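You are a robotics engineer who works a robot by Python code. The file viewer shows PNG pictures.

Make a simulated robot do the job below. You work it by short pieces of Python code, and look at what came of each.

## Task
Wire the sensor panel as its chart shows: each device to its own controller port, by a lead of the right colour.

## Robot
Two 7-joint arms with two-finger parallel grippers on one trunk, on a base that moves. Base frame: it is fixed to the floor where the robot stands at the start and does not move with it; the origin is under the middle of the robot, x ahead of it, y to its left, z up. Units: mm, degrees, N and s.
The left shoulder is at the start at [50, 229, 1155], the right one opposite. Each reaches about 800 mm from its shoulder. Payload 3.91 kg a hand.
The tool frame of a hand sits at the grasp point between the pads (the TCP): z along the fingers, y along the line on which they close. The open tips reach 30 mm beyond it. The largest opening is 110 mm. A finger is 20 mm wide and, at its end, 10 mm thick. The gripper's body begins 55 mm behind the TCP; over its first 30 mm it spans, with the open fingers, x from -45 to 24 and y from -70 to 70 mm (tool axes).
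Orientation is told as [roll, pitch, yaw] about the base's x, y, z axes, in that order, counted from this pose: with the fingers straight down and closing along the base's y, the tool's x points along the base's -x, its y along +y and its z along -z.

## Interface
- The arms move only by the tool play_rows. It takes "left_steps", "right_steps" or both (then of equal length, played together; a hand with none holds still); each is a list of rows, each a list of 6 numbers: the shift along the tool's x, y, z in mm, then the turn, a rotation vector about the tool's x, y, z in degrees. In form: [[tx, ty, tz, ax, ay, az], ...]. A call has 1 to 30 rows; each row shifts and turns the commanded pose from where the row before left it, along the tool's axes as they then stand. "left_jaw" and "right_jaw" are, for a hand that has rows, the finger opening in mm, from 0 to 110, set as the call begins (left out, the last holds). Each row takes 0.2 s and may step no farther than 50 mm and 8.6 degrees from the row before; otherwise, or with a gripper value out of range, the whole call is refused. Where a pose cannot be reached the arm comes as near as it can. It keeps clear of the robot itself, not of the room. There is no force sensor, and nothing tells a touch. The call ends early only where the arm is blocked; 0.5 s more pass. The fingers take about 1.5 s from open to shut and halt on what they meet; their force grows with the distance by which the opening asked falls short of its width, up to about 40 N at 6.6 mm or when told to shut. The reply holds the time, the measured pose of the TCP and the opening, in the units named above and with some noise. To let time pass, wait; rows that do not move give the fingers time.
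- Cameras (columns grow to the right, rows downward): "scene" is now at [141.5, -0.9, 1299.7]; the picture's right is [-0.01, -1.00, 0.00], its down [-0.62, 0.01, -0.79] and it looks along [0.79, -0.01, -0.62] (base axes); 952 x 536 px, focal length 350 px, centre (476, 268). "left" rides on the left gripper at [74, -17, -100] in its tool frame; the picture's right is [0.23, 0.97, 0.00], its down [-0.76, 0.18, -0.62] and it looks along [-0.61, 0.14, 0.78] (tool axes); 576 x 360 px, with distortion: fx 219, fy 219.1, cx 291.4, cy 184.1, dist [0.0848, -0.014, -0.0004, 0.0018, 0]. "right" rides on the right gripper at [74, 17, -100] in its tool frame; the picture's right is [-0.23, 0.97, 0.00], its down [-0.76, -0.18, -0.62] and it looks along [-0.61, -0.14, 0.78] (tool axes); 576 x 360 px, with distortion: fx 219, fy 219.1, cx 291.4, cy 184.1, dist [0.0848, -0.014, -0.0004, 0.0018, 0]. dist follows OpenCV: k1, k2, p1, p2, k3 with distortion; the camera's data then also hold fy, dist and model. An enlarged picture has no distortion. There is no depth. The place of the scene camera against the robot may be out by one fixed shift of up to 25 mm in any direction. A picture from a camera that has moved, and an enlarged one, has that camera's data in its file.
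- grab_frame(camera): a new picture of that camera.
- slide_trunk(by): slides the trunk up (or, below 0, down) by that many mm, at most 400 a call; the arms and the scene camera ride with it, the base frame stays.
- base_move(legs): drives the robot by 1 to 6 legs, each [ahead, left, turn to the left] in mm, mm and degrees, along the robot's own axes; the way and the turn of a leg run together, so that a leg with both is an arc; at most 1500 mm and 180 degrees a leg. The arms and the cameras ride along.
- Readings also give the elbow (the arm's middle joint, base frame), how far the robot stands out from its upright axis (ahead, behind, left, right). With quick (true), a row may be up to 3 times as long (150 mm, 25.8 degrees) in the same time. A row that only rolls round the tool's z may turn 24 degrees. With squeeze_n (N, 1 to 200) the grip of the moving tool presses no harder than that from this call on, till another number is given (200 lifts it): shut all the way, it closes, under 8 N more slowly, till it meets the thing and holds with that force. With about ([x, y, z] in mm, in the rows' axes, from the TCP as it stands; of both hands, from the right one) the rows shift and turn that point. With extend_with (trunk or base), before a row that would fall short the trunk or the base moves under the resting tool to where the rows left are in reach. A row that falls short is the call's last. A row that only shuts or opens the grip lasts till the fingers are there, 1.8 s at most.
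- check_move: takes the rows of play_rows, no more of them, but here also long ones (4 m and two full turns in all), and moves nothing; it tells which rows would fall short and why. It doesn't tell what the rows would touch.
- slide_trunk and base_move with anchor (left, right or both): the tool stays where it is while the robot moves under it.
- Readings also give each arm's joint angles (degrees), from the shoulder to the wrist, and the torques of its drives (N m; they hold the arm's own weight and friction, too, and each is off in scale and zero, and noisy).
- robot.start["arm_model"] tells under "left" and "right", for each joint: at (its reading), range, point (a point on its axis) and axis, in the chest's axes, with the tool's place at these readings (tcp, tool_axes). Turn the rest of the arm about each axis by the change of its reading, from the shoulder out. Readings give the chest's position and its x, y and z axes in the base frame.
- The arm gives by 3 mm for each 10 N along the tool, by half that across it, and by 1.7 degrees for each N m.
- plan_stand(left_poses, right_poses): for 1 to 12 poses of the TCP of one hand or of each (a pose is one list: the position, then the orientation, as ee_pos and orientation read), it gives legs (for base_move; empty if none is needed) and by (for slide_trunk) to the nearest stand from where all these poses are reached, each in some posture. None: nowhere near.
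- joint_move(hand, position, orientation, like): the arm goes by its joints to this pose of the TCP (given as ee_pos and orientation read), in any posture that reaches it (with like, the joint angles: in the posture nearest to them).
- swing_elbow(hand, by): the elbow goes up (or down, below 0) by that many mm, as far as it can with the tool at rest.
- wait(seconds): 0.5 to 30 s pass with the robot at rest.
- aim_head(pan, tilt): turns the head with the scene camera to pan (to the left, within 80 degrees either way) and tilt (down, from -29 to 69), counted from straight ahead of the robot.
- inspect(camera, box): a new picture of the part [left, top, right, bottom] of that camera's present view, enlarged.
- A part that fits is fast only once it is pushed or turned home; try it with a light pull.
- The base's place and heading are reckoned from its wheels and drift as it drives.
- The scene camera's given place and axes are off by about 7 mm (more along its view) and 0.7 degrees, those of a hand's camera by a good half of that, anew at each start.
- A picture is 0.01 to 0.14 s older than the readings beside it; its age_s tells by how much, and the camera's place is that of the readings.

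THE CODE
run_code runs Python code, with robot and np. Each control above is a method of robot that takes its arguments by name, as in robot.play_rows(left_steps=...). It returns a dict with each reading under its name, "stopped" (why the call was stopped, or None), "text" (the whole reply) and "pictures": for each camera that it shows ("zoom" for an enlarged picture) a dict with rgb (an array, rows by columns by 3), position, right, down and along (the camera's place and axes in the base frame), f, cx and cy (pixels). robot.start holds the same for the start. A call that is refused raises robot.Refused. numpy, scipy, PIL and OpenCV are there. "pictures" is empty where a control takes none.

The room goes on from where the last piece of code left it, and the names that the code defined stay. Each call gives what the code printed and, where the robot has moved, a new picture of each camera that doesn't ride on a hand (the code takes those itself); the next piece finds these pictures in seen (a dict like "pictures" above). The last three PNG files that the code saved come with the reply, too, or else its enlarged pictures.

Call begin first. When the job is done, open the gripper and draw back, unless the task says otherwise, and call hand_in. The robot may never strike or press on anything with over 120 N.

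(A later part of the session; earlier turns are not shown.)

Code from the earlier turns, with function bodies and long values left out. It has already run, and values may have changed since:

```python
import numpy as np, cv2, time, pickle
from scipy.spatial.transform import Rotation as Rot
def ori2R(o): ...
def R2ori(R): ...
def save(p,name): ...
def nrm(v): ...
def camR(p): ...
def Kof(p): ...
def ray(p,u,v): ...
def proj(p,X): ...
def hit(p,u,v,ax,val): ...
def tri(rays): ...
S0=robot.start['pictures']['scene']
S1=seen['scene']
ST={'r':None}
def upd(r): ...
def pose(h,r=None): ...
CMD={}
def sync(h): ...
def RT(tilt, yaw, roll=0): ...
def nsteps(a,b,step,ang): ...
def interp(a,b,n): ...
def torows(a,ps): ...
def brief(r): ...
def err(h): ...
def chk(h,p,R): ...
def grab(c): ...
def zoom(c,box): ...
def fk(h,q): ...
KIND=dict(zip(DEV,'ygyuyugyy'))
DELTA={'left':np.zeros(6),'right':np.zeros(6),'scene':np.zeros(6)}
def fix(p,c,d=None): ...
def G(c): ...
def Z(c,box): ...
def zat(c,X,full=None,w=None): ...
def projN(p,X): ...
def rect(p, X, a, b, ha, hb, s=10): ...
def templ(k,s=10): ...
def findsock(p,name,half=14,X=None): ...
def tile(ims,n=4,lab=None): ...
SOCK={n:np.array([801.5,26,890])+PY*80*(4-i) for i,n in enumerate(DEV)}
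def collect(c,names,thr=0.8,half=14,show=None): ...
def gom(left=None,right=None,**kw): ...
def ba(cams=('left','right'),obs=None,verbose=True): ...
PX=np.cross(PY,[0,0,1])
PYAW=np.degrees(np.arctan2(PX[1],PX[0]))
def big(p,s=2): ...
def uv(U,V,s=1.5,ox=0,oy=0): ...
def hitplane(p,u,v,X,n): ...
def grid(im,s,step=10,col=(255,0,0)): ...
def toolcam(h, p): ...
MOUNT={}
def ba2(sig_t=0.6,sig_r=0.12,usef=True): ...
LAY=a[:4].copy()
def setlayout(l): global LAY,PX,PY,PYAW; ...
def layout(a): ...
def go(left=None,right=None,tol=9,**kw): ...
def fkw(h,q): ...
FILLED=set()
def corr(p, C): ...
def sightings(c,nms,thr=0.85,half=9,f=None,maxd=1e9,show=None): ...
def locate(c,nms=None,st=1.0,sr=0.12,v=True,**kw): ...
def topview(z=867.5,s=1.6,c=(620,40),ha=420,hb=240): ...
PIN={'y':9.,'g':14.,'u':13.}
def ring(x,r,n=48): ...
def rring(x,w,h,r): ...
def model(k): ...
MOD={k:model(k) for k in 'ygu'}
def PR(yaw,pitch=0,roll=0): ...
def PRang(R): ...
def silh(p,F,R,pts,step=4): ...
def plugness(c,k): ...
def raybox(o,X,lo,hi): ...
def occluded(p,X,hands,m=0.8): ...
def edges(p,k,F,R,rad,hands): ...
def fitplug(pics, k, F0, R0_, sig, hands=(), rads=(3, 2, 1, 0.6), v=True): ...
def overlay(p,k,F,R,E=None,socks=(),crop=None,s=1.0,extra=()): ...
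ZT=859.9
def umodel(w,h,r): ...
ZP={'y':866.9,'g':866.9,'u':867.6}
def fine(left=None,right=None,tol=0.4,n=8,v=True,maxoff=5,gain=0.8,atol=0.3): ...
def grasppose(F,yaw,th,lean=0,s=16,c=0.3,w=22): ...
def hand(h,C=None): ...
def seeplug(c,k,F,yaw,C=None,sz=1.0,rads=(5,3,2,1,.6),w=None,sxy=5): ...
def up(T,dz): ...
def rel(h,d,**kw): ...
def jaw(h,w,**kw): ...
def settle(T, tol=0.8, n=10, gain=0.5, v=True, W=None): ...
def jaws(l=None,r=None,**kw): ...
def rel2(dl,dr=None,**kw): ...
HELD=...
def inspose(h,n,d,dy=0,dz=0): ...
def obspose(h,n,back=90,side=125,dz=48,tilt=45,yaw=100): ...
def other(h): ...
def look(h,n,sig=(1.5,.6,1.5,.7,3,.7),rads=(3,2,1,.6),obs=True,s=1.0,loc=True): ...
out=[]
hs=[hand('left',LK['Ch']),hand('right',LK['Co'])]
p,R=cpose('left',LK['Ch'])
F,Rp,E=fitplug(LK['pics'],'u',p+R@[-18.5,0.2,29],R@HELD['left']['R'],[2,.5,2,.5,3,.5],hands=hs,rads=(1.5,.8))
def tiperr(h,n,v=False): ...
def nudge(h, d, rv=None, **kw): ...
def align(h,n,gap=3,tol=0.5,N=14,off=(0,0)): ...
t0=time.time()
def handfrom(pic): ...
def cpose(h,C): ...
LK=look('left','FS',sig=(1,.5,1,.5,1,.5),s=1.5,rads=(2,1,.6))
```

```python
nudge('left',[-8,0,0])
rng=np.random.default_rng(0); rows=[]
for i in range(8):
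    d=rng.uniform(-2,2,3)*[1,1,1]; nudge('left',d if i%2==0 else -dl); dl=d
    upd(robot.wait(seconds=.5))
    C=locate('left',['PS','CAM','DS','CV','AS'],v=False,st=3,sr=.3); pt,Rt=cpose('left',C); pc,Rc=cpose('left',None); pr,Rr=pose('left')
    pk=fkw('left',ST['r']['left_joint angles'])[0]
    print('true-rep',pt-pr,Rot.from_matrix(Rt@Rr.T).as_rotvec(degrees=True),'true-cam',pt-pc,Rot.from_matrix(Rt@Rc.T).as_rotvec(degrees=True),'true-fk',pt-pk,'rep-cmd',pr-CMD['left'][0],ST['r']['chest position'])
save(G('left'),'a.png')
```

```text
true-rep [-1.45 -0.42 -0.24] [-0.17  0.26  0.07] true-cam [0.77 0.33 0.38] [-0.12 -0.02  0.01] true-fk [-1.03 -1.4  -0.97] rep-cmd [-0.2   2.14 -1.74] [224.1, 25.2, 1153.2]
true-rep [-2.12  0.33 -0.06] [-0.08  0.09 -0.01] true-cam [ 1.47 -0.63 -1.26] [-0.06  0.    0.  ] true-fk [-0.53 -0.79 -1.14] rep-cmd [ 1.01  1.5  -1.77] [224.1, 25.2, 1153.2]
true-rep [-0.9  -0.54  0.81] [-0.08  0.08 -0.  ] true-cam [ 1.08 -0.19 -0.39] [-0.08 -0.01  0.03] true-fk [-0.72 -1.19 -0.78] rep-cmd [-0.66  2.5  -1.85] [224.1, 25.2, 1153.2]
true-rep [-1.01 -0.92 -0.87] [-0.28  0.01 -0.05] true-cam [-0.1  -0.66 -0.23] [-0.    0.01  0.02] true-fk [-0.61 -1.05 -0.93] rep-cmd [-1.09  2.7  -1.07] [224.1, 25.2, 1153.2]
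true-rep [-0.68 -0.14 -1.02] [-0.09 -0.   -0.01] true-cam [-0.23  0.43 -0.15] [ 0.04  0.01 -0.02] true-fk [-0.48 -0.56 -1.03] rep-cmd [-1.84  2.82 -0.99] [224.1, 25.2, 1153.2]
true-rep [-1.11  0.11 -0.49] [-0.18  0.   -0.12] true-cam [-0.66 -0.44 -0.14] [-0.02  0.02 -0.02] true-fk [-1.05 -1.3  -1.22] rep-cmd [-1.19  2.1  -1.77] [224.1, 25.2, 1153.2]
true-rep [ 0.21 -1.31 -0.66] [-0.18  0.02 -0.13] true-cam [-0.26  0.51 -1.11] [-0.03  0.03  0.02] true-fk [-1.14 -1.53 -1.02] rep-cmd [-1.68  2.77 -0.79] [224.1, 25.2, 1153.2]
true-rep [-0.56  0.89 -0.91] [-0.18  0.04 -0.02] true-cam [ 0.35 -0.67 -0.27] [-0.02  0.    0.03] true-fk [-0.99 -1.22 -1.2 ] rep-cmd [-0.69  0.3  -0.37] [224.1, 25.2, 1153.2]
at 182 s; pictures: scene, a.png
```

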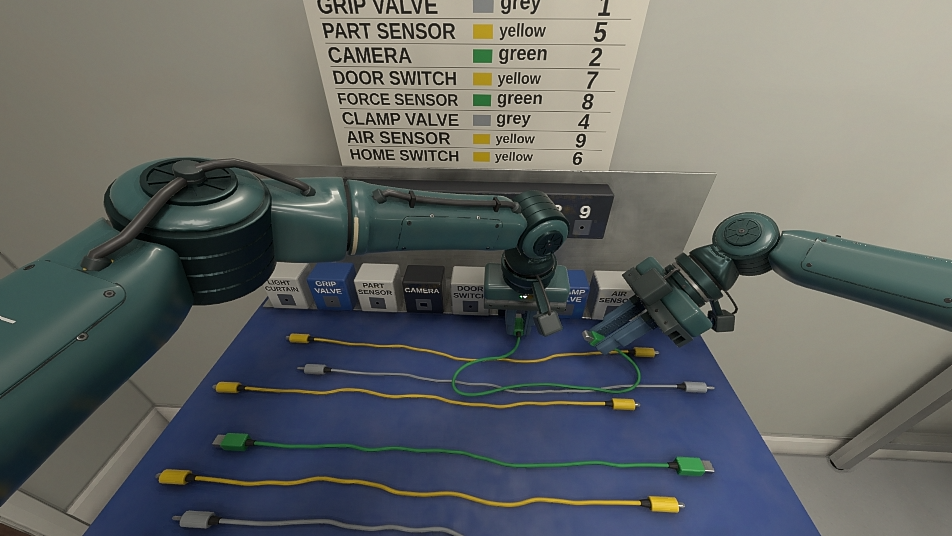

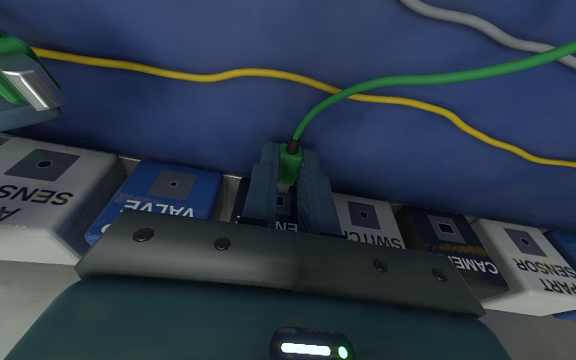

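```python
MOUNT['left']=(np.array([74,-17,-100.]),MOUNT['left'][1]); MOUNT['right']=(np.array([74,17,-100.]),MOUNT['right'][1])
print(np.round(MOUNT['left'][1],3),np.round(MOUNT['right'][1],3))
Mm=np.diag([1,-1,1.]); Mc=np.diag([-1,1,1.])
Ravg=Rot.from_matrix([MOUNT['left'][1],Mm@MOUNT['right'][1]@Mc]).mean().as_matrix(); print(np.round(Ravg,4))
MOUNT['left']=(MOUNT['left'][0],Ravg); MOUNT['right']=(MOUNT['right'][0],Mm@Ravg@Mc)
d,a,views,V=ba2(0.7,0.06,usef=False)
d,a,views,V=ba2(0.7,0.06)
print(V.std(0))
```

```text
[[ 0.23 -0.76 -0.61]
 [ 0.97  0.18  0.14]
 [-0.   -0.62  0.78]] [[-0.23 -0.76 -0.61]
 [ 0.97 -0.18 -0.14]
 [ 0.   -0.62  0.78]]
[[ 0.23 -0.76 -0.61]
 [ 0.97  0.18  0.14]
 [-0.   -0.62  0.78]]
rms 0.037833049567021146 finger 0.9975020612229988 cost 47.06659645156986
delta [[ 0.45 -2.69 -7.91  0.28  0.78  0.05  0.11]
 [ 5.78 -3.04  0.22  0.26 -0.27 -0.33 -0.05]] 
layout [798.05  27.75 887.23  -2.41  75.71  44.01  57.39  -2.3  126.36] shift [-0.5   0.68 -0.12  0.  ] ff [ 9.7  0.7 29.3]
rms 0.0384114327373582 finger 0.11270818115720117 cost 54.080655734411586
delta [[-0.22 -2.38 -8.42  0.28  0.8   0.05  0.04]
 [ 4.89 -2.81  0.43  0.26 -0.25 -0.33  0.01]] 
layout [797.95  27.07 887.52  -2.4   83.53  35.27  70.86   1.17 118.57] shift [-0.47  0.68 -0.15  0.01] ff [ 9.86  0.86 29.87]
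[0.65 0.57 0.55 0.03 0.02 0.03]
at 182 s; pictures: none, as the robot has not moved
```

```python
old=LAY.copy(); DELTA['left']=d[0,:6].copy(); DELTA['right']=d[1,:6].copy(); setlayout(a[:4]); sh=LAY[:3]-old[:3]
ZT+=sh[2]
for k in ZP: ZP[k]+=sh[2]
DELTA['scene'][:3]+=camR(grab('scene')).T@sh
print(ZT,ZP)
def sync(h):
    pr,Rr=pose(h); pk,Rk,_=fkw(h,ST['r'][h+'_joint angles'])
    CMD[h]=((pr+pk+[-.6,-.6,-.6])/2 if np.linalg.norm(pr-pk)<4 else pr,Rr)
def hand(h,C=None):
    p,R=cpose(h,C); return (p,R,ST['r'][h+'_width'])
_loc=locate
def locate(c,nms=None,st=0.9,sr=0.06,**kw): return _loc(c,nms,st=st,sr=sr,**kw)
LK=look('left','FS',sig=(1.5,.5,1.5,.5,1,.5))
HELD['left'].update(F=LK['Ft'],R=LK['Rt'])
def align(h,n,gap=2.5,tol=0.35,N=10,off=(0,0)):
    for i in range(N+1):
        e,a=tiperr(h,n); d=np.array([-gap,off[0],off[1]])-e
        if HELD[h]['k']!='u': a[0]*=0.3
        print('  align',i,e,a)
        if (np.linalg.norm(d[1:])<tol and -1<d[0]<1.5 and np.linalg.norm(a)<0.9): return True
        if i==N: return False
        nudge(h,d*.9,-a*.8 if np.linalg.norm(a)>.6 else None,step=4,hold=1)
print(align('left','FS'))
LK=look('left','FS',sig=(1,.5,1,.5,1,.5),s=1.5,rads=(1,.6))
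save(tile(LK['ims'],2),'a.png')
```

```text
860.4041541222238 {'y': np.float64(867.4041541222238), 'g': np.float64(867.4041541222238), 'u': np.float64(867.4541541222238)}
locate left ['PS', 'CAM', 'DS', 'CV', 'AS'] [ 0.38 -0.08 -0.39 -0.01  0.    0.04] res max 0.02
locate right ['DS', 'FS', 'CV', 'AS'] [-0.68  0.3   0.15  0.01  0.    0.03] res max 0.03
fit u F [767.64 -50.72 886.5 ] ypr [-2.28 -0.12  0.06] n [94, 32] med 0.07 dx [-1.4  -0.64  0.56  0.18  0.04  0.09]
in tool [-17.27   0.01  28.55] [  0.39 -10.1   -0.12]  tip-socket [-14.02   1.03  -1.04] ypr rel [ 0.12 -0.12  0.06]
  align 0 [-14.04   1.04  -1.03] [0.05 0.12 0.11]
  align 1 [-4.82  0.3   1.26] [0.11 0.18 0.16]
  align 2 [-2.22  0.01 -1.17] [0.1  0.18 0.12]
  align 3 [-2.31 -0.1   0.26] [0.11 0.14 0.15]
True
locate left ['PS', 'CAM', 'DS', 'CV', 'AS'] [-0.89  1.18 -0.39 -0.1   0.01  0.01] res max 0.03
locate right ['FS', 'CV', 'AS'] [-0.71  0.32  0.19 -0.    0.    0.02] res max 0.02
fit u F [779.23 -52.31 887.71] ypr [-2.24 -0.66  0.16] n [95, 36] med 0.05 dx [-0.01  0.01 -0.03  0.08  0.52  0.03]
in tool [-17.24   0.03  28.71] [  0.42 -10.63  -0.04]  tip-socket [-2.38 -0.06  0.04] ypr rel [ 0.16 -0.66  0.16]
at 184 s; pictures: scene, a.png
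```

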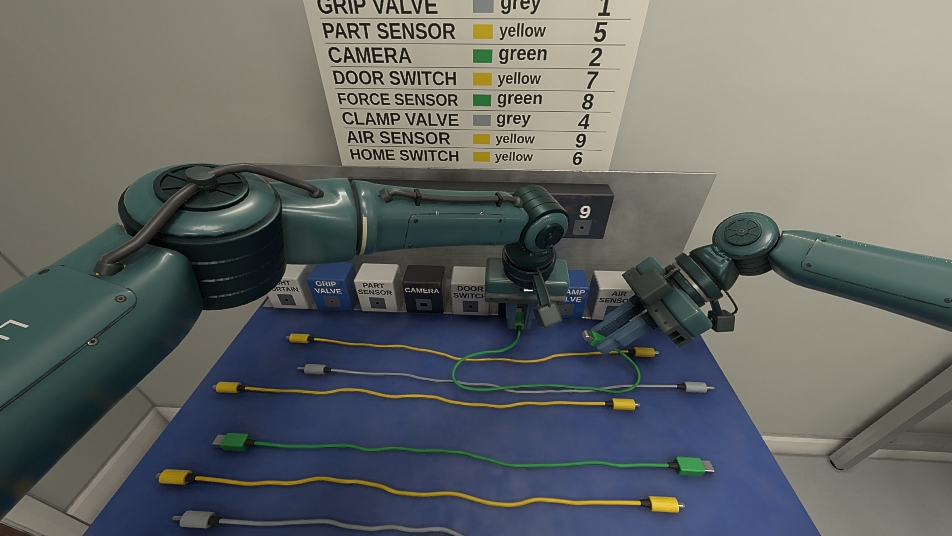

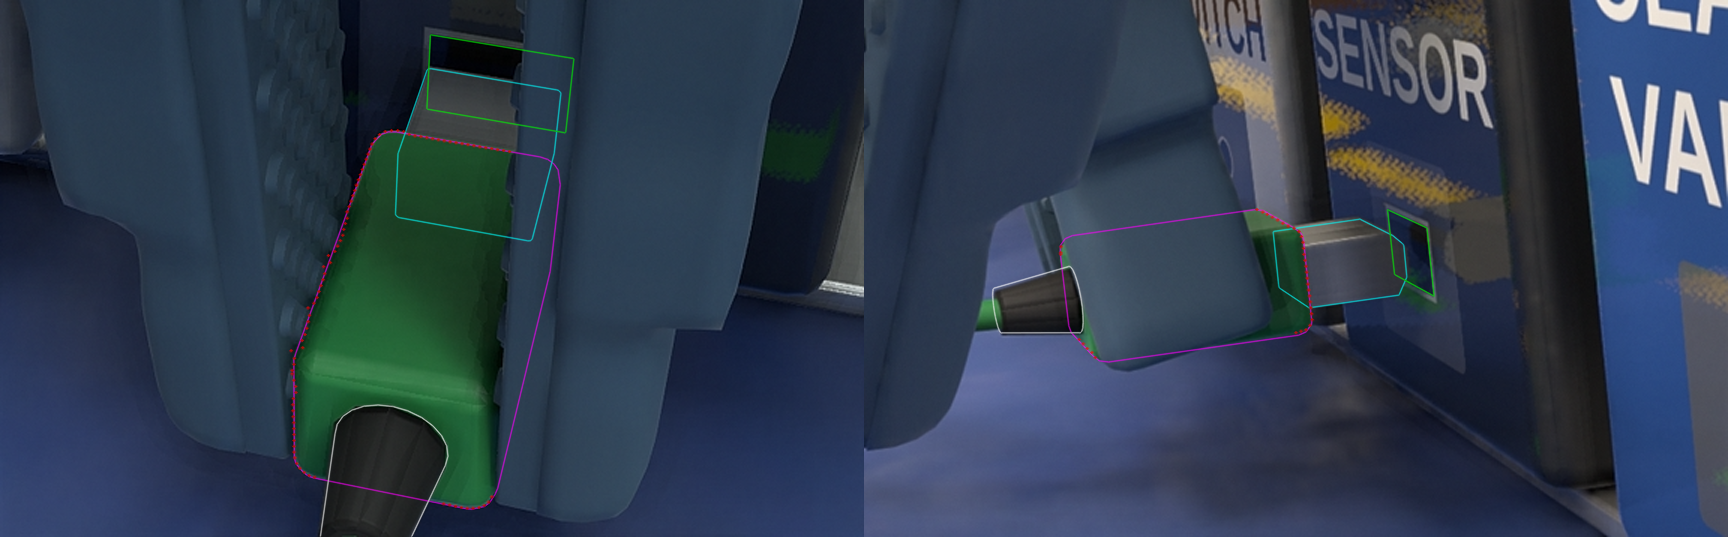

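```python
x0=-2.35; cmd=x0
for d in (3,3,3,3,3):
    nudge('left',[d,0,0],step=1.5,hold=1); cmd+=d
    e,a=tiperr('left','FS'); print('cmd %.1f'%cmd,e,a,ST['r']['left_joint torques'])
    if cmd-e[0]>3.5: break
LK=look('left','FS',sig=(1,.5,1,.5,1,.5),s=1.5,rads=(1,.6))
save(tile(LK['ims'],2),'a.png')
```

```text
cmd 0.6 [0.55 0.49 0.53] [0.04 0.13 0.12] [14.69, 0.22, 3.27, -1.96, -0.22, 0.13, 0.2]
cmd 3.6 [ 3.65 -0.02 -0.09] [0.11 0.48 0.14] [15.94, 0.99, 3.56, -2.91, -0.7, 0.39, 0.1]
cmd 6.7 [ 5.8  -0.1  -0.18] [0.19 0.4  0.3 ] [16.29, 0.86, 3.35, -2.26, -0.66, 0.71, 0.16]
cmd 9.7 [ 7.31 -0.09 -0.17] [0.15 0.38 0.18] [15.33, 0.91, 2.86, -3.54, -1.07, 0.7, 0.07]
cmd 12.7 [ 9.09 -0.14 -0.15] [0.21 0.7  0.14] [16.44, 1.96, 2.83, -3.85, -1.65, 1.04, 0.14]
locate left ['PS', 'CAM', 'DS', 'CV', 'AS'] [ 0.43  0.43  0.84 -0.04 -0.01  0.04] res max 0.02
locate right ['CV', 'AS'] [-1.28  0.97  0.24 -0.01  0.    0.03] res max 0.03
fit u F [790.61 -52.91 887.76] ypr [-2.35 -0.44  0.18] n [93, 34] med 0.06 dx [-0.06 -0.03  0.16 -0.02 -0.25 -0.08]
in tool [-17.25  -0.04  28.33] [ 0.31 -9.85 -0.15]  tip-socket [ 9.02 -0.21  0.14] ypr rel [ 0.06 -0.44  0.18]
at 188 s; pictures: scene, a.png
```

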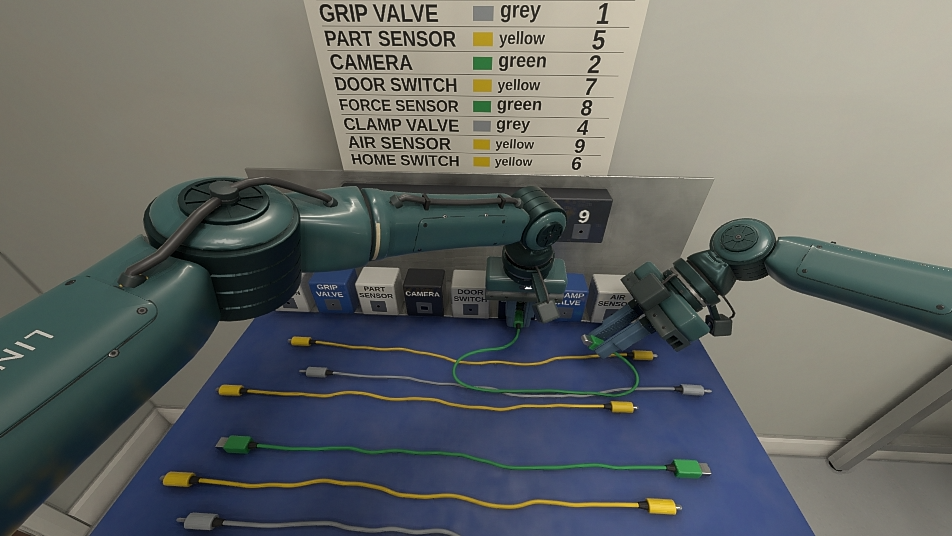

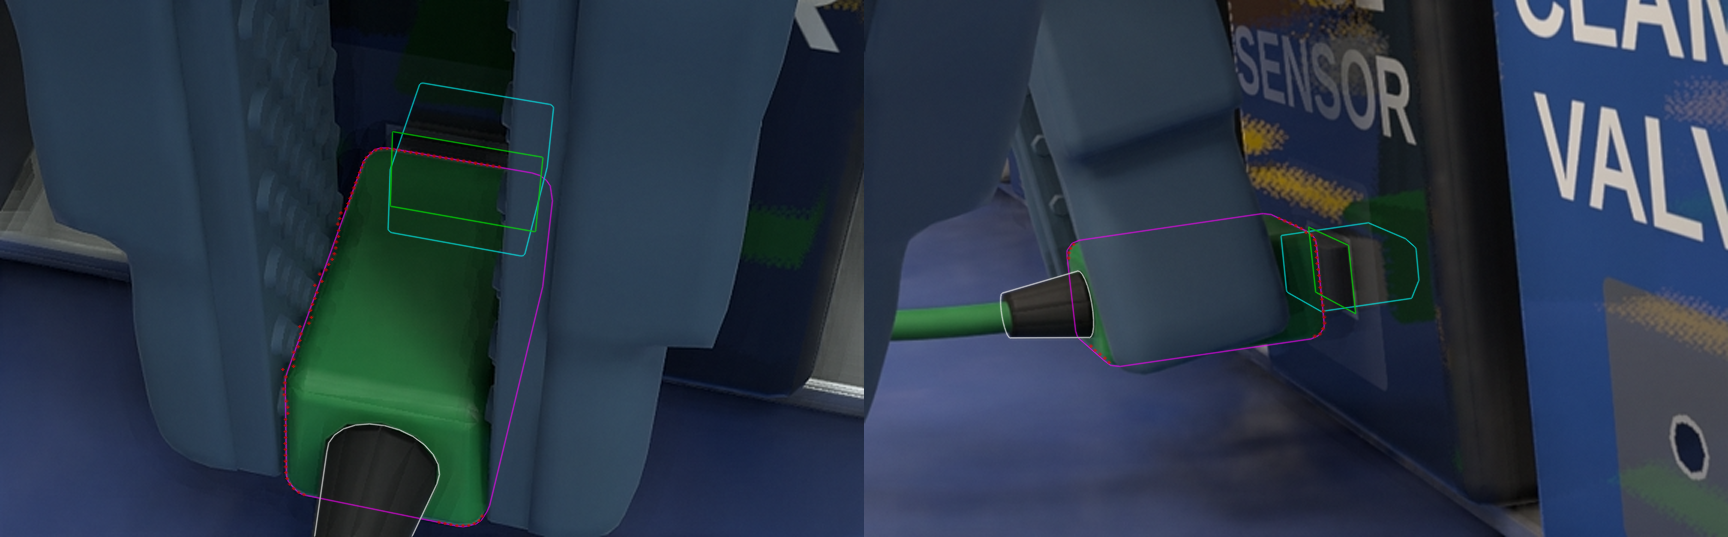

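```python
def jac(h):
    q=np.array(ST['r'][h+'_joint angles']); H=HELD.get(h); t=np.array([0,0,26.])
    def f(q):
        p,R,_=fkw(h,q); return p+R@t
    p0=f(q); return np.array([(f(q+np.eye(7)[i]*.01)-p0)/np.radians(.01)/1000 for i in range(7)])
def force(h,tau0):
    J=jac(h)@PR(PYAW); dt=np.array(ST['r'][h+'_joint torques'])-tau0; w=1/np.array([1,1,.7,.7,.15,.15,.15])
    return np.linalg.lstsq(J*w[:,None],dt*w,rcond=None)[0]
tau0=np.array([14.69, 0.22, 3.27, -1.96, -0.22, 0.13, 0.2]); print(force('left',tau0))
last=9.09
for d in (2,2,2,2,2,2):
    nudge('left',[d,0,0],step=1.5,hold=1); cmd+=d
    e,a=tiperr('left','FS'); F=force('left',tau0); print('cmd %.1f'%cmd,e,a,F)
    if F[0]>25 or (e[0]>12.5 and e[0]-last<.5): break
    last=e[0]
LK=look('left','FS',sig=(1,.5,1,.5,1,.5),s=1.5,rads=(1.5,1,.6))
save(tile(LK['ims'],2),'a.png')
```

```text
[ 8.19 -0.42 -1.06]
cmd 14.7 [ 9.24 -0.09 -0.09] [0.21 1.08 0.1 ] [11.84 -1.19  0.48]
cmd 16.6 [13.07 -0.14 -0.23] [0.23 0.83 0.12] [ 8.84 -0.53  0.48]
cmd 18.6 [13.21 -0.06 -0.12] [0.16 1.01 0.11] [12.21 -1.01  0.48]
locate left ['PS', 'CAM', 'DS', 'CV', 'AS'] [ 0.29  1.95  0.77  0.12 -0.01  0.05] res max 0.04
locate right ['CV', 'AS'] [-0.57  0.38  1.37  0.02 -0.01  0.01] res max 0.02
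fit u F [794.76 -53.02 887.67] ypr [-2.3  -1.19  0.28] n [94, 34] med 0.05 dx [-0.08 -0.03  0.13  0.08  0.18 -0.05]
in tool [-17.21  -0.03  28.45] [  0.34 -10.28  -0.05]  tip-socket [13.16 -0.14 -0.12] ypr rel [ 0.1  -1.19  0.28]
at 191 s; pictures: scene, a.png
```

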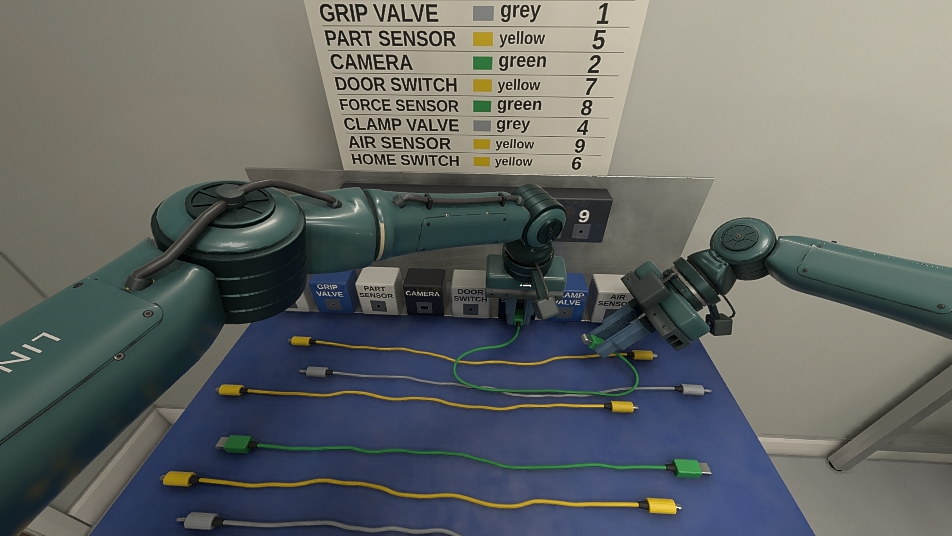

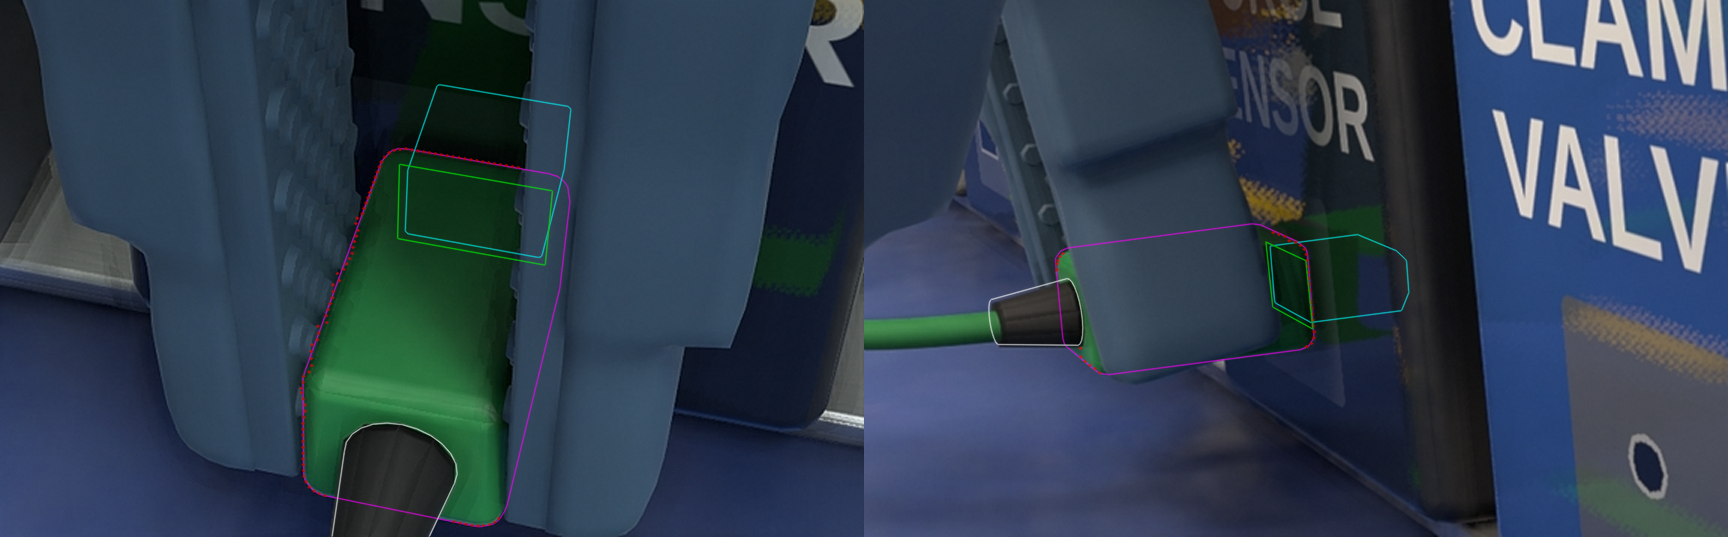

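```python
for d in (-5,-2):
    nudge('left',[d,0,0],step=2,hold=1); cmd+=d
    e,a=tiperr('left','FS'); F=force('left',tau0); print('cmd %.1f'%cmd,e,a,F)
nudge('left',[1.5,0,0],step=2,hold=1)
print(brief(jaws(l=24)))
FILLED.add('FS'); HELD.pop('left')
ax=-CMD['left'][1][:,2]
rel('left',ax*20-PX*3,step=6,v=False)
rel('left',[-45,10,35],step=15,hold=1)
def verify(c,n,C=None,s=1.0,v=False):
    C=C or locate(c,v=False,maxd=700 if c=='scene' else 420,thr=.78); k=KIND[n]
    z=corr(zat(c,SOCK[n]-PX*14),C)
    F,R,E=fitplug([z],k,SOCK[n].copy(),PR(PYAW),[3,.15,.15,.3,.5,.5],rads=(3,2,1,.6),v=v,hands=[hand('left'),hand('right')])
    print('verify',c,n,'front face - socket',PR(PYAW).T@(F-SOCK[n]),len(E[0][0]))
    im=overlay(z,k,SOCK[n],PR(PYAW),None,s=s)
    return cv2.resize(im,(576,324),interpolation=cv2.INTER_AREA) if c=='scene' else im
save(tile([verify('left','FS'),verify('right','FS')],2),'a.png')
```

```text
cmd 13.6 [13.24 -0.08 -0.09] [0.1  0.26 0.2 ] [ 0.47 -0.19 -0.38]
cmd 11.6 [13.25 -0.09 -0.07] [ 0.01 -0.11  0.13] [-3.89  0.48  1.05]
t=193.0 L [773.3, -51.5, 913.0] [0.3, -10.1, -2.8] w24.0 | R [699.3, -172.7, 934.5] [0.1, -44.9, 97.2] w14.6 | 
t=195.3 L [722.9, -43.1, 965.6] [0.3, -10.2, -2.8] w24.0 | R [699.3, -172.7, 934.2] [0.1, -44.9, 97.1] w14.6 | 
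verify left FS front face - socket [ 0.23 -0.17 -0.09] 52
verify right FS front face - socket [ 0.15  0.04 -0.  ] 103
at 195 s; pictures: scene, a.png
```

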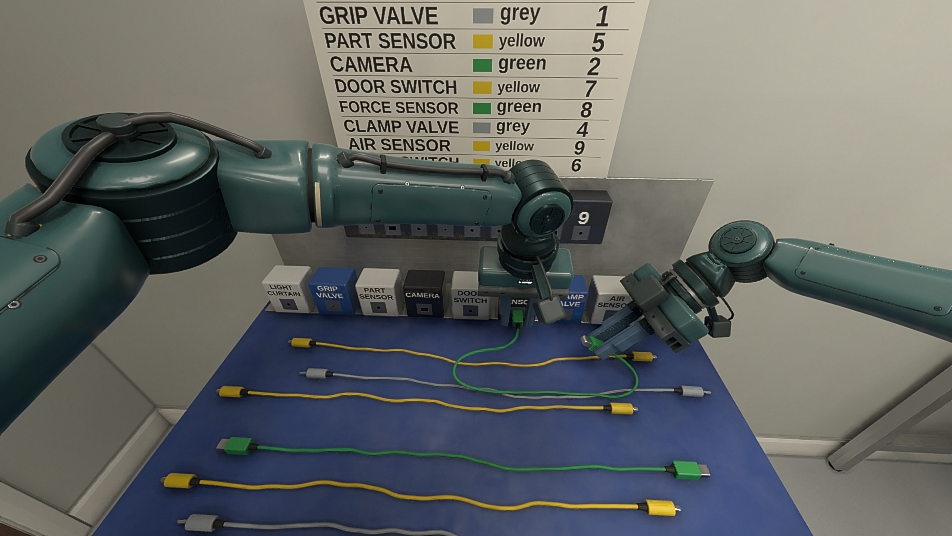

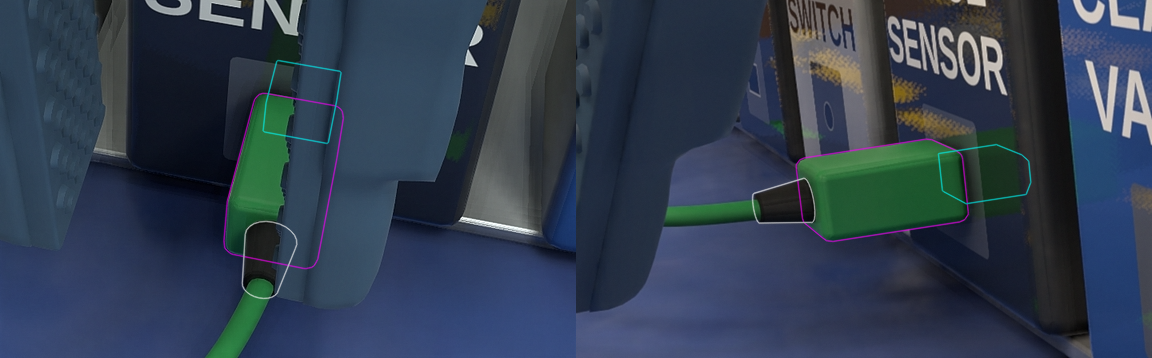

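```python
gom(left=([700,60,1030],RT(20,-30)),step=20,lj=60)
gom(left=([700,150,1050],RT(45,-70)),step=20)
Sx=G('scene'); S1c=fix(S1,'scene'); S0c=fix(S0,'scene')
B=PR(PYAW)
def pan(X): return B.T@(X-SOCK['P5'])
save(tile([Sx['rgb'],big({'rgb':G('left')['rgb'][::-1,::-1]},1.4)],2),'a.png')
print('controller top front right',pan(hitplane(S1c,560.5,351.5,SOCK['P5'],PX)),'bottom',pan(hitplane(S1c,559.5,387,SOCK['P5'],PX)))
```

```text
t=197.2 L [699.6, 60.2, 1030.1] [-0.2, -19.9, -29.9] w59.9 | R [699.3, -173.1, 934.1] [0.1, -44.9, 97.1] w14.6 | 
t=199.1 L [699.4, 151.6, 1053.2] [0.4, -45.1, -70.1] w59.9 | R [699.2, -173.2, 934.2] [0.1, -44.9, 97.2] w14.6 | 
controller top front right [  -0.   -212.31   55.93] bottom [   0.   -213.62  -24.44]
at 199 s; pictures: scene, a.png
```

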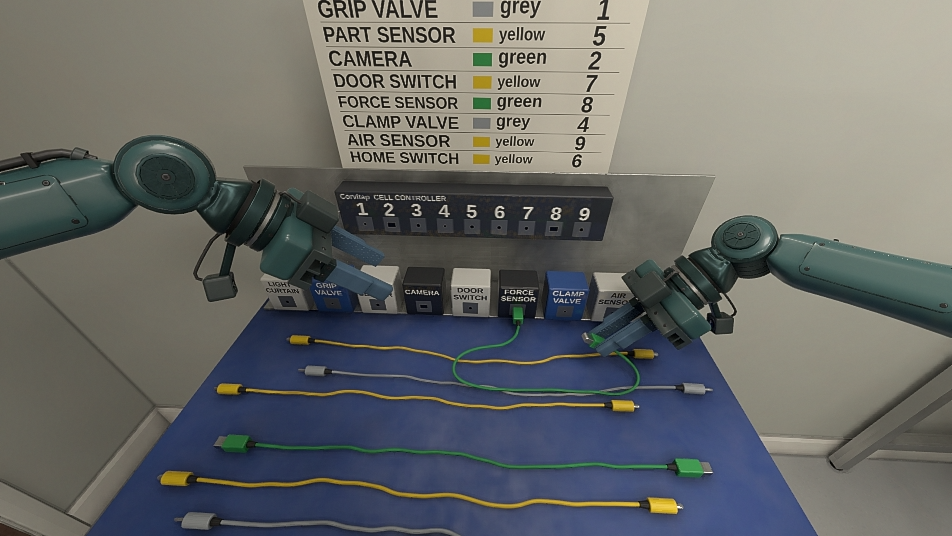

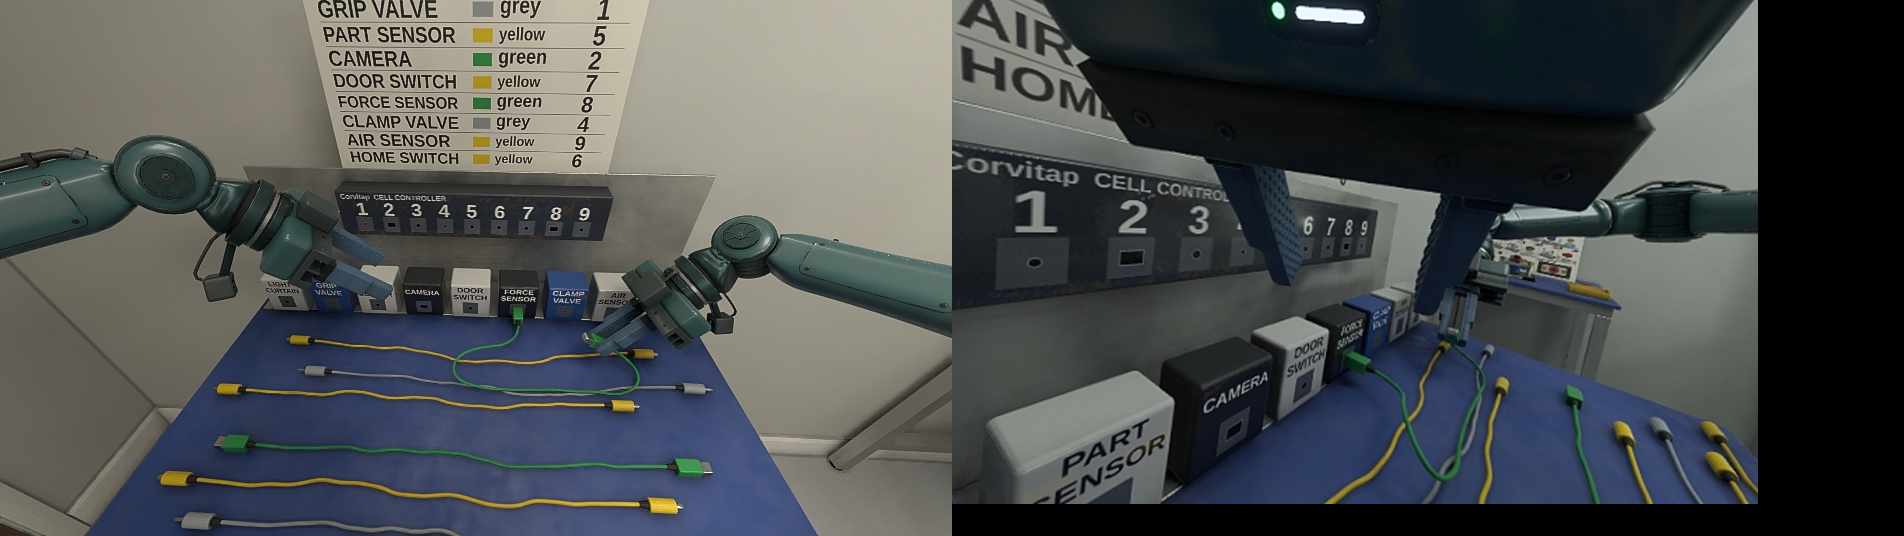

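```python
PLx=G('left')
def lu(U,V): 
    u,v=uv(U,V,1.4,952,0); return 575-u,359-v
print('panel top right',[pan(tri([ray(Sx,715.5,176.5),ray(S1c,633,338.5)])[0])], 'left',pan(tri([ray(Sx,244,166),ray(S1c,297,332.5)])[0]))
print('chart E of HOME/port 6 digit',pan(tri([ray(Sx,577,161),ray(S1c,534.5,327.5)])[0]))
print('chart H',pan(tri([ray(Sx,352,158),ray(S1c,378,326.5),ray(PLx,*lu(985,85))])[0]))
print('panel top right by left cam',pan(tri([ray(Sx,715.5,176.5),ray(PLx,*lu(1400,200))])[0]))
print('controller top back',pan(hit(Sx,607,187,2,SOCK['P5'][2]+56)))
```

```text
panel top right [array([  51.08, -381.12,   70.48])] left [ 62.94 389.2   66.56]
chart E of HOME/port 6 digit [  66.74 -165.38   85.98]
chart H [ 39.14 187.7   91.56]
panel top right by left cam [  31.76 -367.55   82.39]
controller top back [  40.45 -213.88   56.  ]
at 199 s; pictures: none, as the robot has not moved
```

```python
TI=inspose('right','P8',32); TO=obspose('left','P8',dz=35); print(TI[0],TO[0],chk('left',*TO))
gom(right=([700,-170,1010],RT(30,50)),step=20,ang=7,lj=10)
print(chk('right',*TI))
gom(right=([740,-130,1045],RT(10,PYAW)),step=20,ang=7)
gom(left=TO,right=TI,step=15,ang=6,hold=1)
LK=look('right','P8',sig=(2,.5,2,.5,1,.5),s=1.3)
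save(tile(LK['ims']+[big({'rgb':G(c)['rgb'][::-1,::-1]},1.3) for c in ('right','left')],2),'a.png')
```

```text
[ 800.11 -105.13 1038.38] [ 767.69   21.34 1047.52] every row is in reach
t=201.1 L [699.3, 151.7, 1053.2] [0.4, -45.1, -70.0] w10.6 | R [702.5, -169.3, 1013.0] [-0.7, -30.1, 50.5] w14.6 | 
every row is in reach
t=203.4 L [699.4, 151.4, 1053.3] [0.4, -45.1, -70.0] w10.6 | R [739.9, -131.4, 1044.4] [0.2, -9.4, -2.5] w14.7 | 
t=206.1 L [768.1, 22.1, 1046.5] [-0.6, -45.3, -102.3] w10.6 | R [799.3, -104.6, 1039.3] [0.2, -10.3, -2.4] w14.7 | 
locate right ['DS', 'CV', 'AS', 'HS', 'P4', 'P5', 'P6', 'P7'] [-0.45 -0.07  0.06  0.07 -0.    0.06] res max 0.04
locate left ['P4', 'P5', 'P6', 'P7', 'P9'] [ 0.15  0.07 -0.83  0.02  0.    0.02] res max 0.04
fit u F [ 820.59 -104.93 1015.72] ypr [-1.97 -0.63  0.31] n [96, 31] med 0.08 dx [0.05 0.26 1.97 0.02 0.89 0.32]
in tool [-15.85   0.34  27.28] [  0.33 -10.89   0.08]  tip-socket [-18.85   1.16   3.06] ypr rel [ 0.43 -0.63  0.31]
at 206 s; pictures: scene, a.png
```

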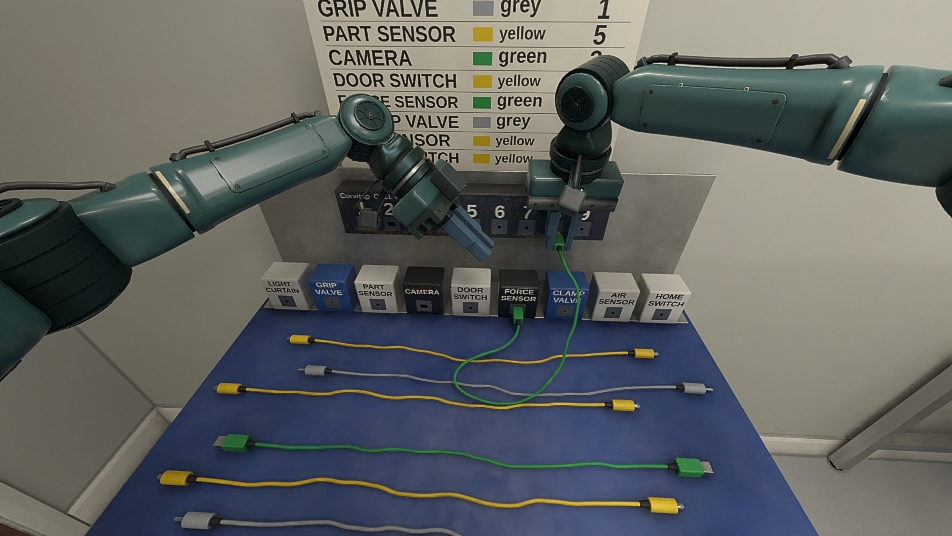

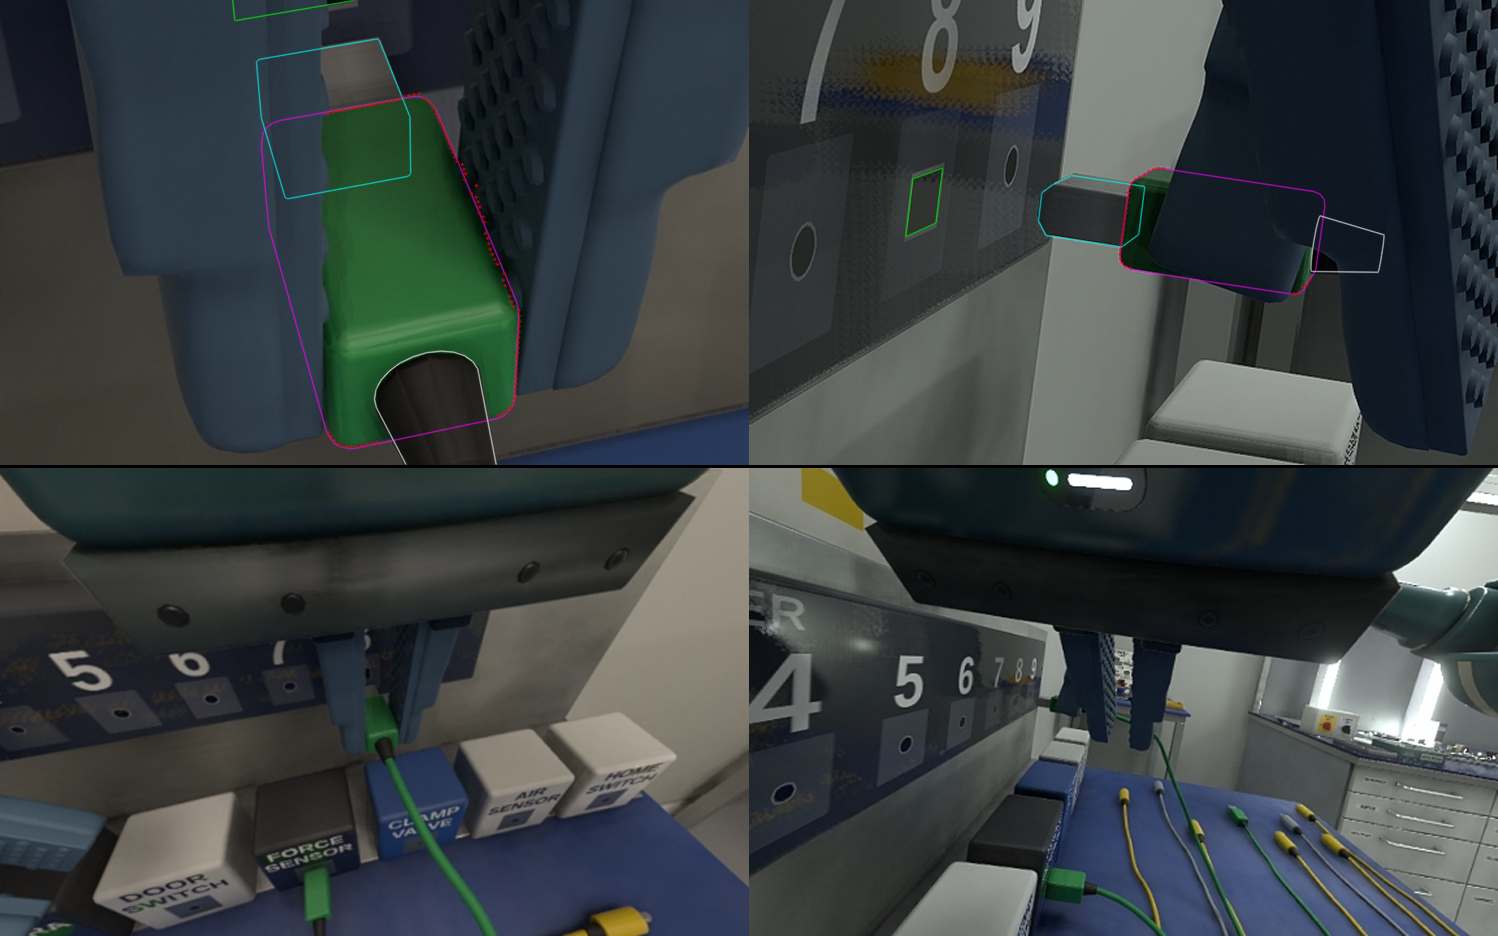

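```python
def torq(h):
    t=[np.array(ST['r'][h+'_joint torques'])]
    return t[0]
def push(h,n,fmax=24):
    L=PIN[HELD[h]['k']]; tau0=torq(h); e,a=tiperr(h,n); cmd=e[0]; last=e[0]; home=False
    for i in range(14):
        d=3 if cmd<L-2 else 2
        nudge(h,[d,0,0],step=1.5,hold=1); cmd+=d
        e,a=tiperr(h,n); F=force(h,tau0); print('  push cmd %.1f'%cmd,e,a,F)
        if e[0]>L-0.6 and e[0]-last<0.6 and F[0]>6: home=True; break
        if F[0]>fmax or cmd-e[0]>11: break
        if e[0]<2.5 and cmd-e[0]>3.5: break
        last=e[0]
    lag=cmd-e[0]
    if not home:
        nudge(h,[-lag,0,0],step=2,hold=1); print('NOT HOME'); return False
    nudge(h,[-lag-2,0,0],step=2,hold=1); e2,a=tiperr(h,n); F=force(h,tau0); print('  pull',e2,F)
    nudge(h,[2,0,0],step=2,hold=1)
    return e2[0]>L-0.7
HELD['right'].update(F=LK['Ft'],R=LK['Rt'])
ok=align('right','P8')
LK=look('right','P8',sig=(1,.5,1,.5,1,.5),s=1,rads=(1,.6)); ims=LK['ims']
if ok and np.linalg.norm(LK['e'][1:])<.7:
    print(push('right','P8'))
    LK=look('right','P8',sig=(1,.5,1,.5,1,.5),s=1,rads=(1.5,1,.6)); ims+=LK['ims']
save(tile(ims,2),'a.png')
```

```text
align 0 [-18.86   1.19   3.06] [0.28 0.62 0.4 ]
  align 1 [-4.96 -1.09 -0.31] [-0.14  0.14 -0.12]
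  align 2 [-2.89  0.57  0.85] [-0.2   0.16 -0.07]
  align 3 [-2.95 -0.57 -0.15] [-0.17  0.1  -0.1 ]
  align 4 [-1.95 -0.48 -1.44] [-0.14  0.11 -0.1 ]
  align 5 [-2.09  0.53  0.49] [-0.12  0.04 -0.12]
  align 6 [-2.05  0.56  0.58] [-0.14  0.04 -0.11]
  align 7 [-1.87 -0.48  0.48] [-0.16  0.11 -0.1 ]
  align 8 [-2.95  0.37 -0.7 ] [-0.15  0.15 -0.09]
  align 9 [-2.88  0.52 -0.71] [-0.15  0.16 -0.1 ]
  align 10 [-2.9  -0.49  0.32] [-0.15  0.12 -0.08]
locate right ['CV', 'AS', 'HS', 'P5', 'P6', 'P7'] [ 0.07  0.55  1.86 -0.05 -0.02  0.04] res max 0.04
locate left ['P4', 'P5', 'P6', 'P7', 'P9'] [ 0.1  -0.01 -0.75  0.05  0.    0.03] res max 0.06
fit u F [ 836.49 -107.17 1012.86] ypr [-2.64  0.33 -0.19] n [87, 34] med 0.08 dx [ 0.04 -0.01 -0.12 -0.04 -0.44 -0.15]
in tool [-15.89   0.29  27.3 ] [  0.17 -10.45   0.01]  tip-socket [-2.87 -0.56  0.41] ypr rel [-0.24  0.33 -0.19]
at 212 s; pictures: scene, a.png
```

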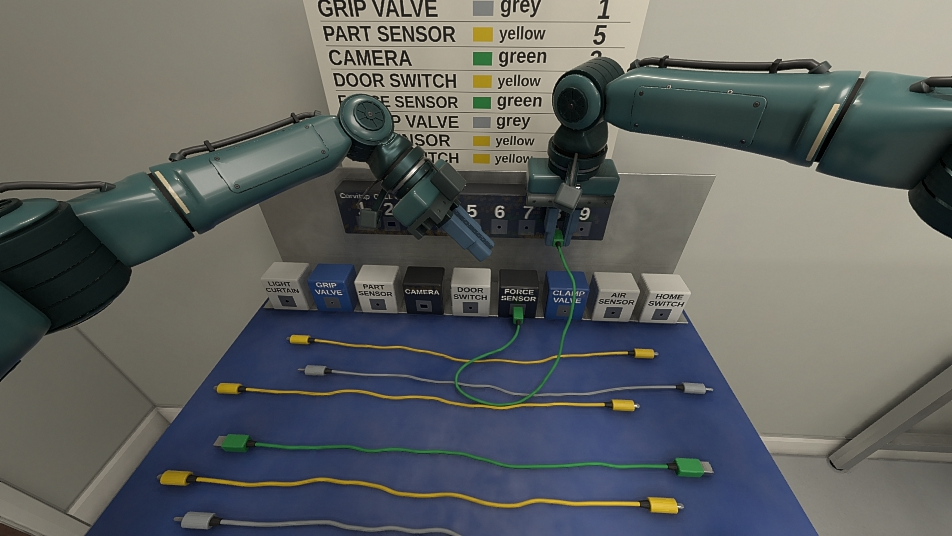

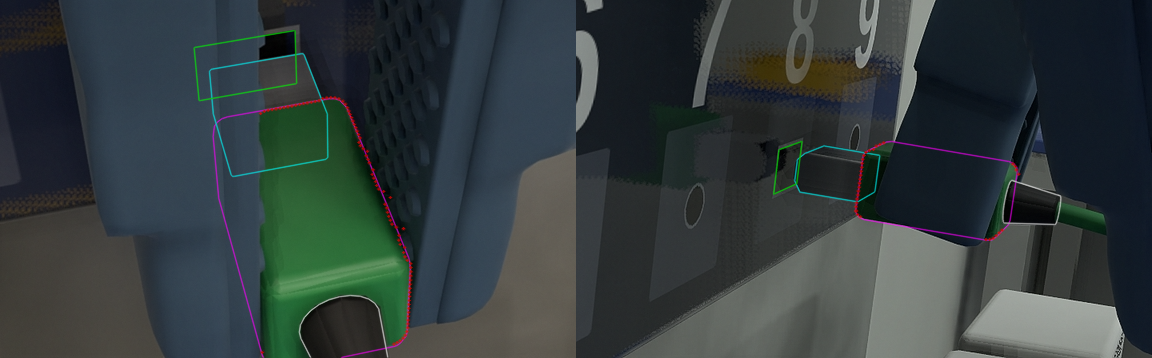

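```python
ok=push('right','P8'); print(ok)
LK=look('right','P8',sig=(1,.5,1,.5,1,.5),s=1,rads=(1.5,1,.6)); ims=LK['ims']
save(tile(ims,2),'a.png')
```

```text
push cmd 0.1 [ 0.76 -0.34  0.92] [-0.15  0.14 -0.09] [-0.55  0.43 -0.81]
  push cmd 3.1 [ 2.67 -0.06 -0.31] [-0.16  0.25 -0.08] [ 1.67  0.11 -0.83]
  push cmd 6.1 [ 5.48 -0.1  -0.28] [-0.19  0.32 -0.09] [ 2.87  0.45 -1.65]
  push cmd 9.1 [ 7.59 -0.17 -0.21] [-0.27  0.63 -0.12] [5.61 0.13 0.97]
  push cmd 12.1 [ 9.29 -0.11 -0.44] [-0.21  0.9   0.16] [ 9.22 -0.05 -0.23]
  push cmd 14.1 [11.76 -0.09 -0.35] [-0.28  0.99  0.24] [ 6.94 -0.34  0.63]
  push cmd 16.1 [13.12 -0.07 -0.36] [-0.34  1.06  0.16] [7.21 0.42 1.69]
  push cmd 18.1 [13.31 -0.05 -0.36] [-0.4   1.22  0.1 ] [11.72  1.25 -0.22]
  pull [13.22 -0.07 -0.2 ] [-1.31 -0.2  -1.11]
True
locate right ['CV', 'AS', 'P5', 'P6', 'P7', 'P9'] [ 0.51 -0.24 -0.69 -0.04 -0.06  0.08] res max 0.05
locate left ['P4', 'P5', 'P6'] [ 0.12  0.04 -0.82  0.01  0.    0.01] res max 0.04
fit u F [ 852.65 -107.49 1012.41] ypr [-2.41  0.   -0.35] n [90, 23] med 0.04 dx [-0.01 -0.03  0.   -0.17 -0.44 -0.13]
in tool [-15.86   0.28  27.16] [  0.2  -10.44  -0.12]  tip-socket [13.29 -0.15 -0.11] ypr rel [-0.01  0.   -0.35]
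at 220 s; pictures: scene, a.png
```

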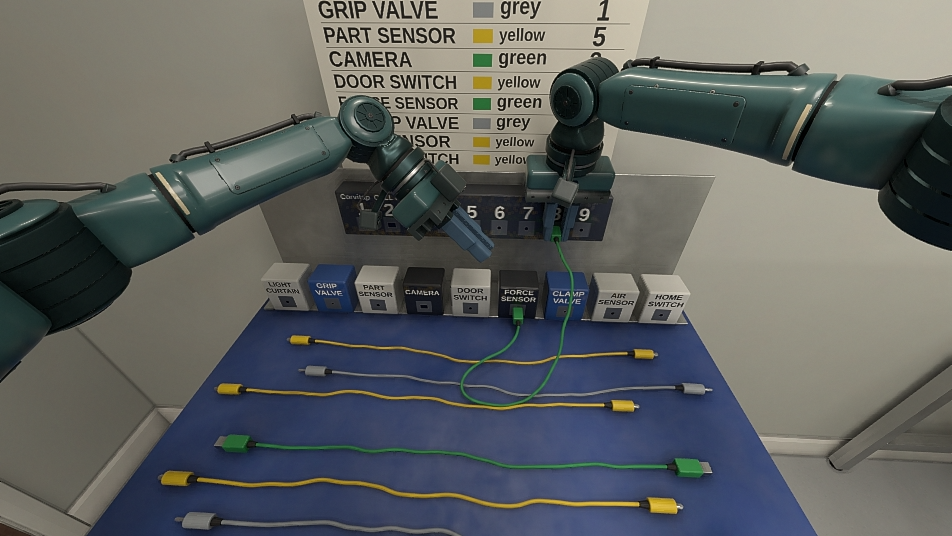

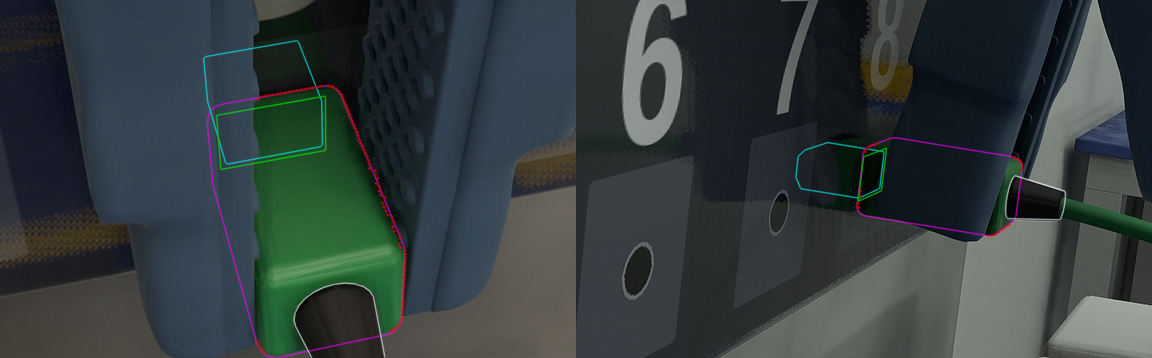

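```python
def release(h,n,w=24):
    jaw(h,w); FILLED.add(n); HELD.pop(h)
    ax=-CMD[h][1][:,2]
    rel(h,ax*20-PX*3,step=6,v=False)
    rel(h,-PX*45+[0,0,30],step=15,hold=1)
release('right','P8')
ims=[verify('left','P8'),verify('left','FS'),G('left')['rgb'][::-1,::-1]]
gom(left=([690,150,1050],RT(35,-50)),right=([700,-220,1080],RT(20,0)),step=25)
PLx=G('left')
gom(left=([660,310,1050],RT(20,0)),right=([660,-280,1050],RT(20,0)),step=30)
ims.append(PLx['rgb'][::-1,::-1])
save(tile(ims,2),'a.png')
```

```text
t=222.5 L [767.2, 21.8, 1047.2] [-0.7, -45.2, -102.3] w10.6 | R [780.4, -105.8, 1087.3] [-0.3, -10.6, -2.6] w23.8 | 
verify left P8 front face - socket [ 0.28 -0.03 -0.01] 99
verify left FS front face - socket [ 0.34 -0.19  0.07] 119
t=224.7 L [689.6, 151.8, 1049.1] [0.2, -35.0, -49.6] w10.6 | R [701.2, -218.7, 1079.0] [0.1, -20.0, -0.3] w23.8 | 
t=226.8 L [659.3, 311.1, 1049.4] [0.1, -19.9, 0.2] w10.6 | R [661.5, -280.8, 1047.3] [0.0, -19.9, 0.1] w23.8 |
at 227 s; pictures: scene, a.png
```

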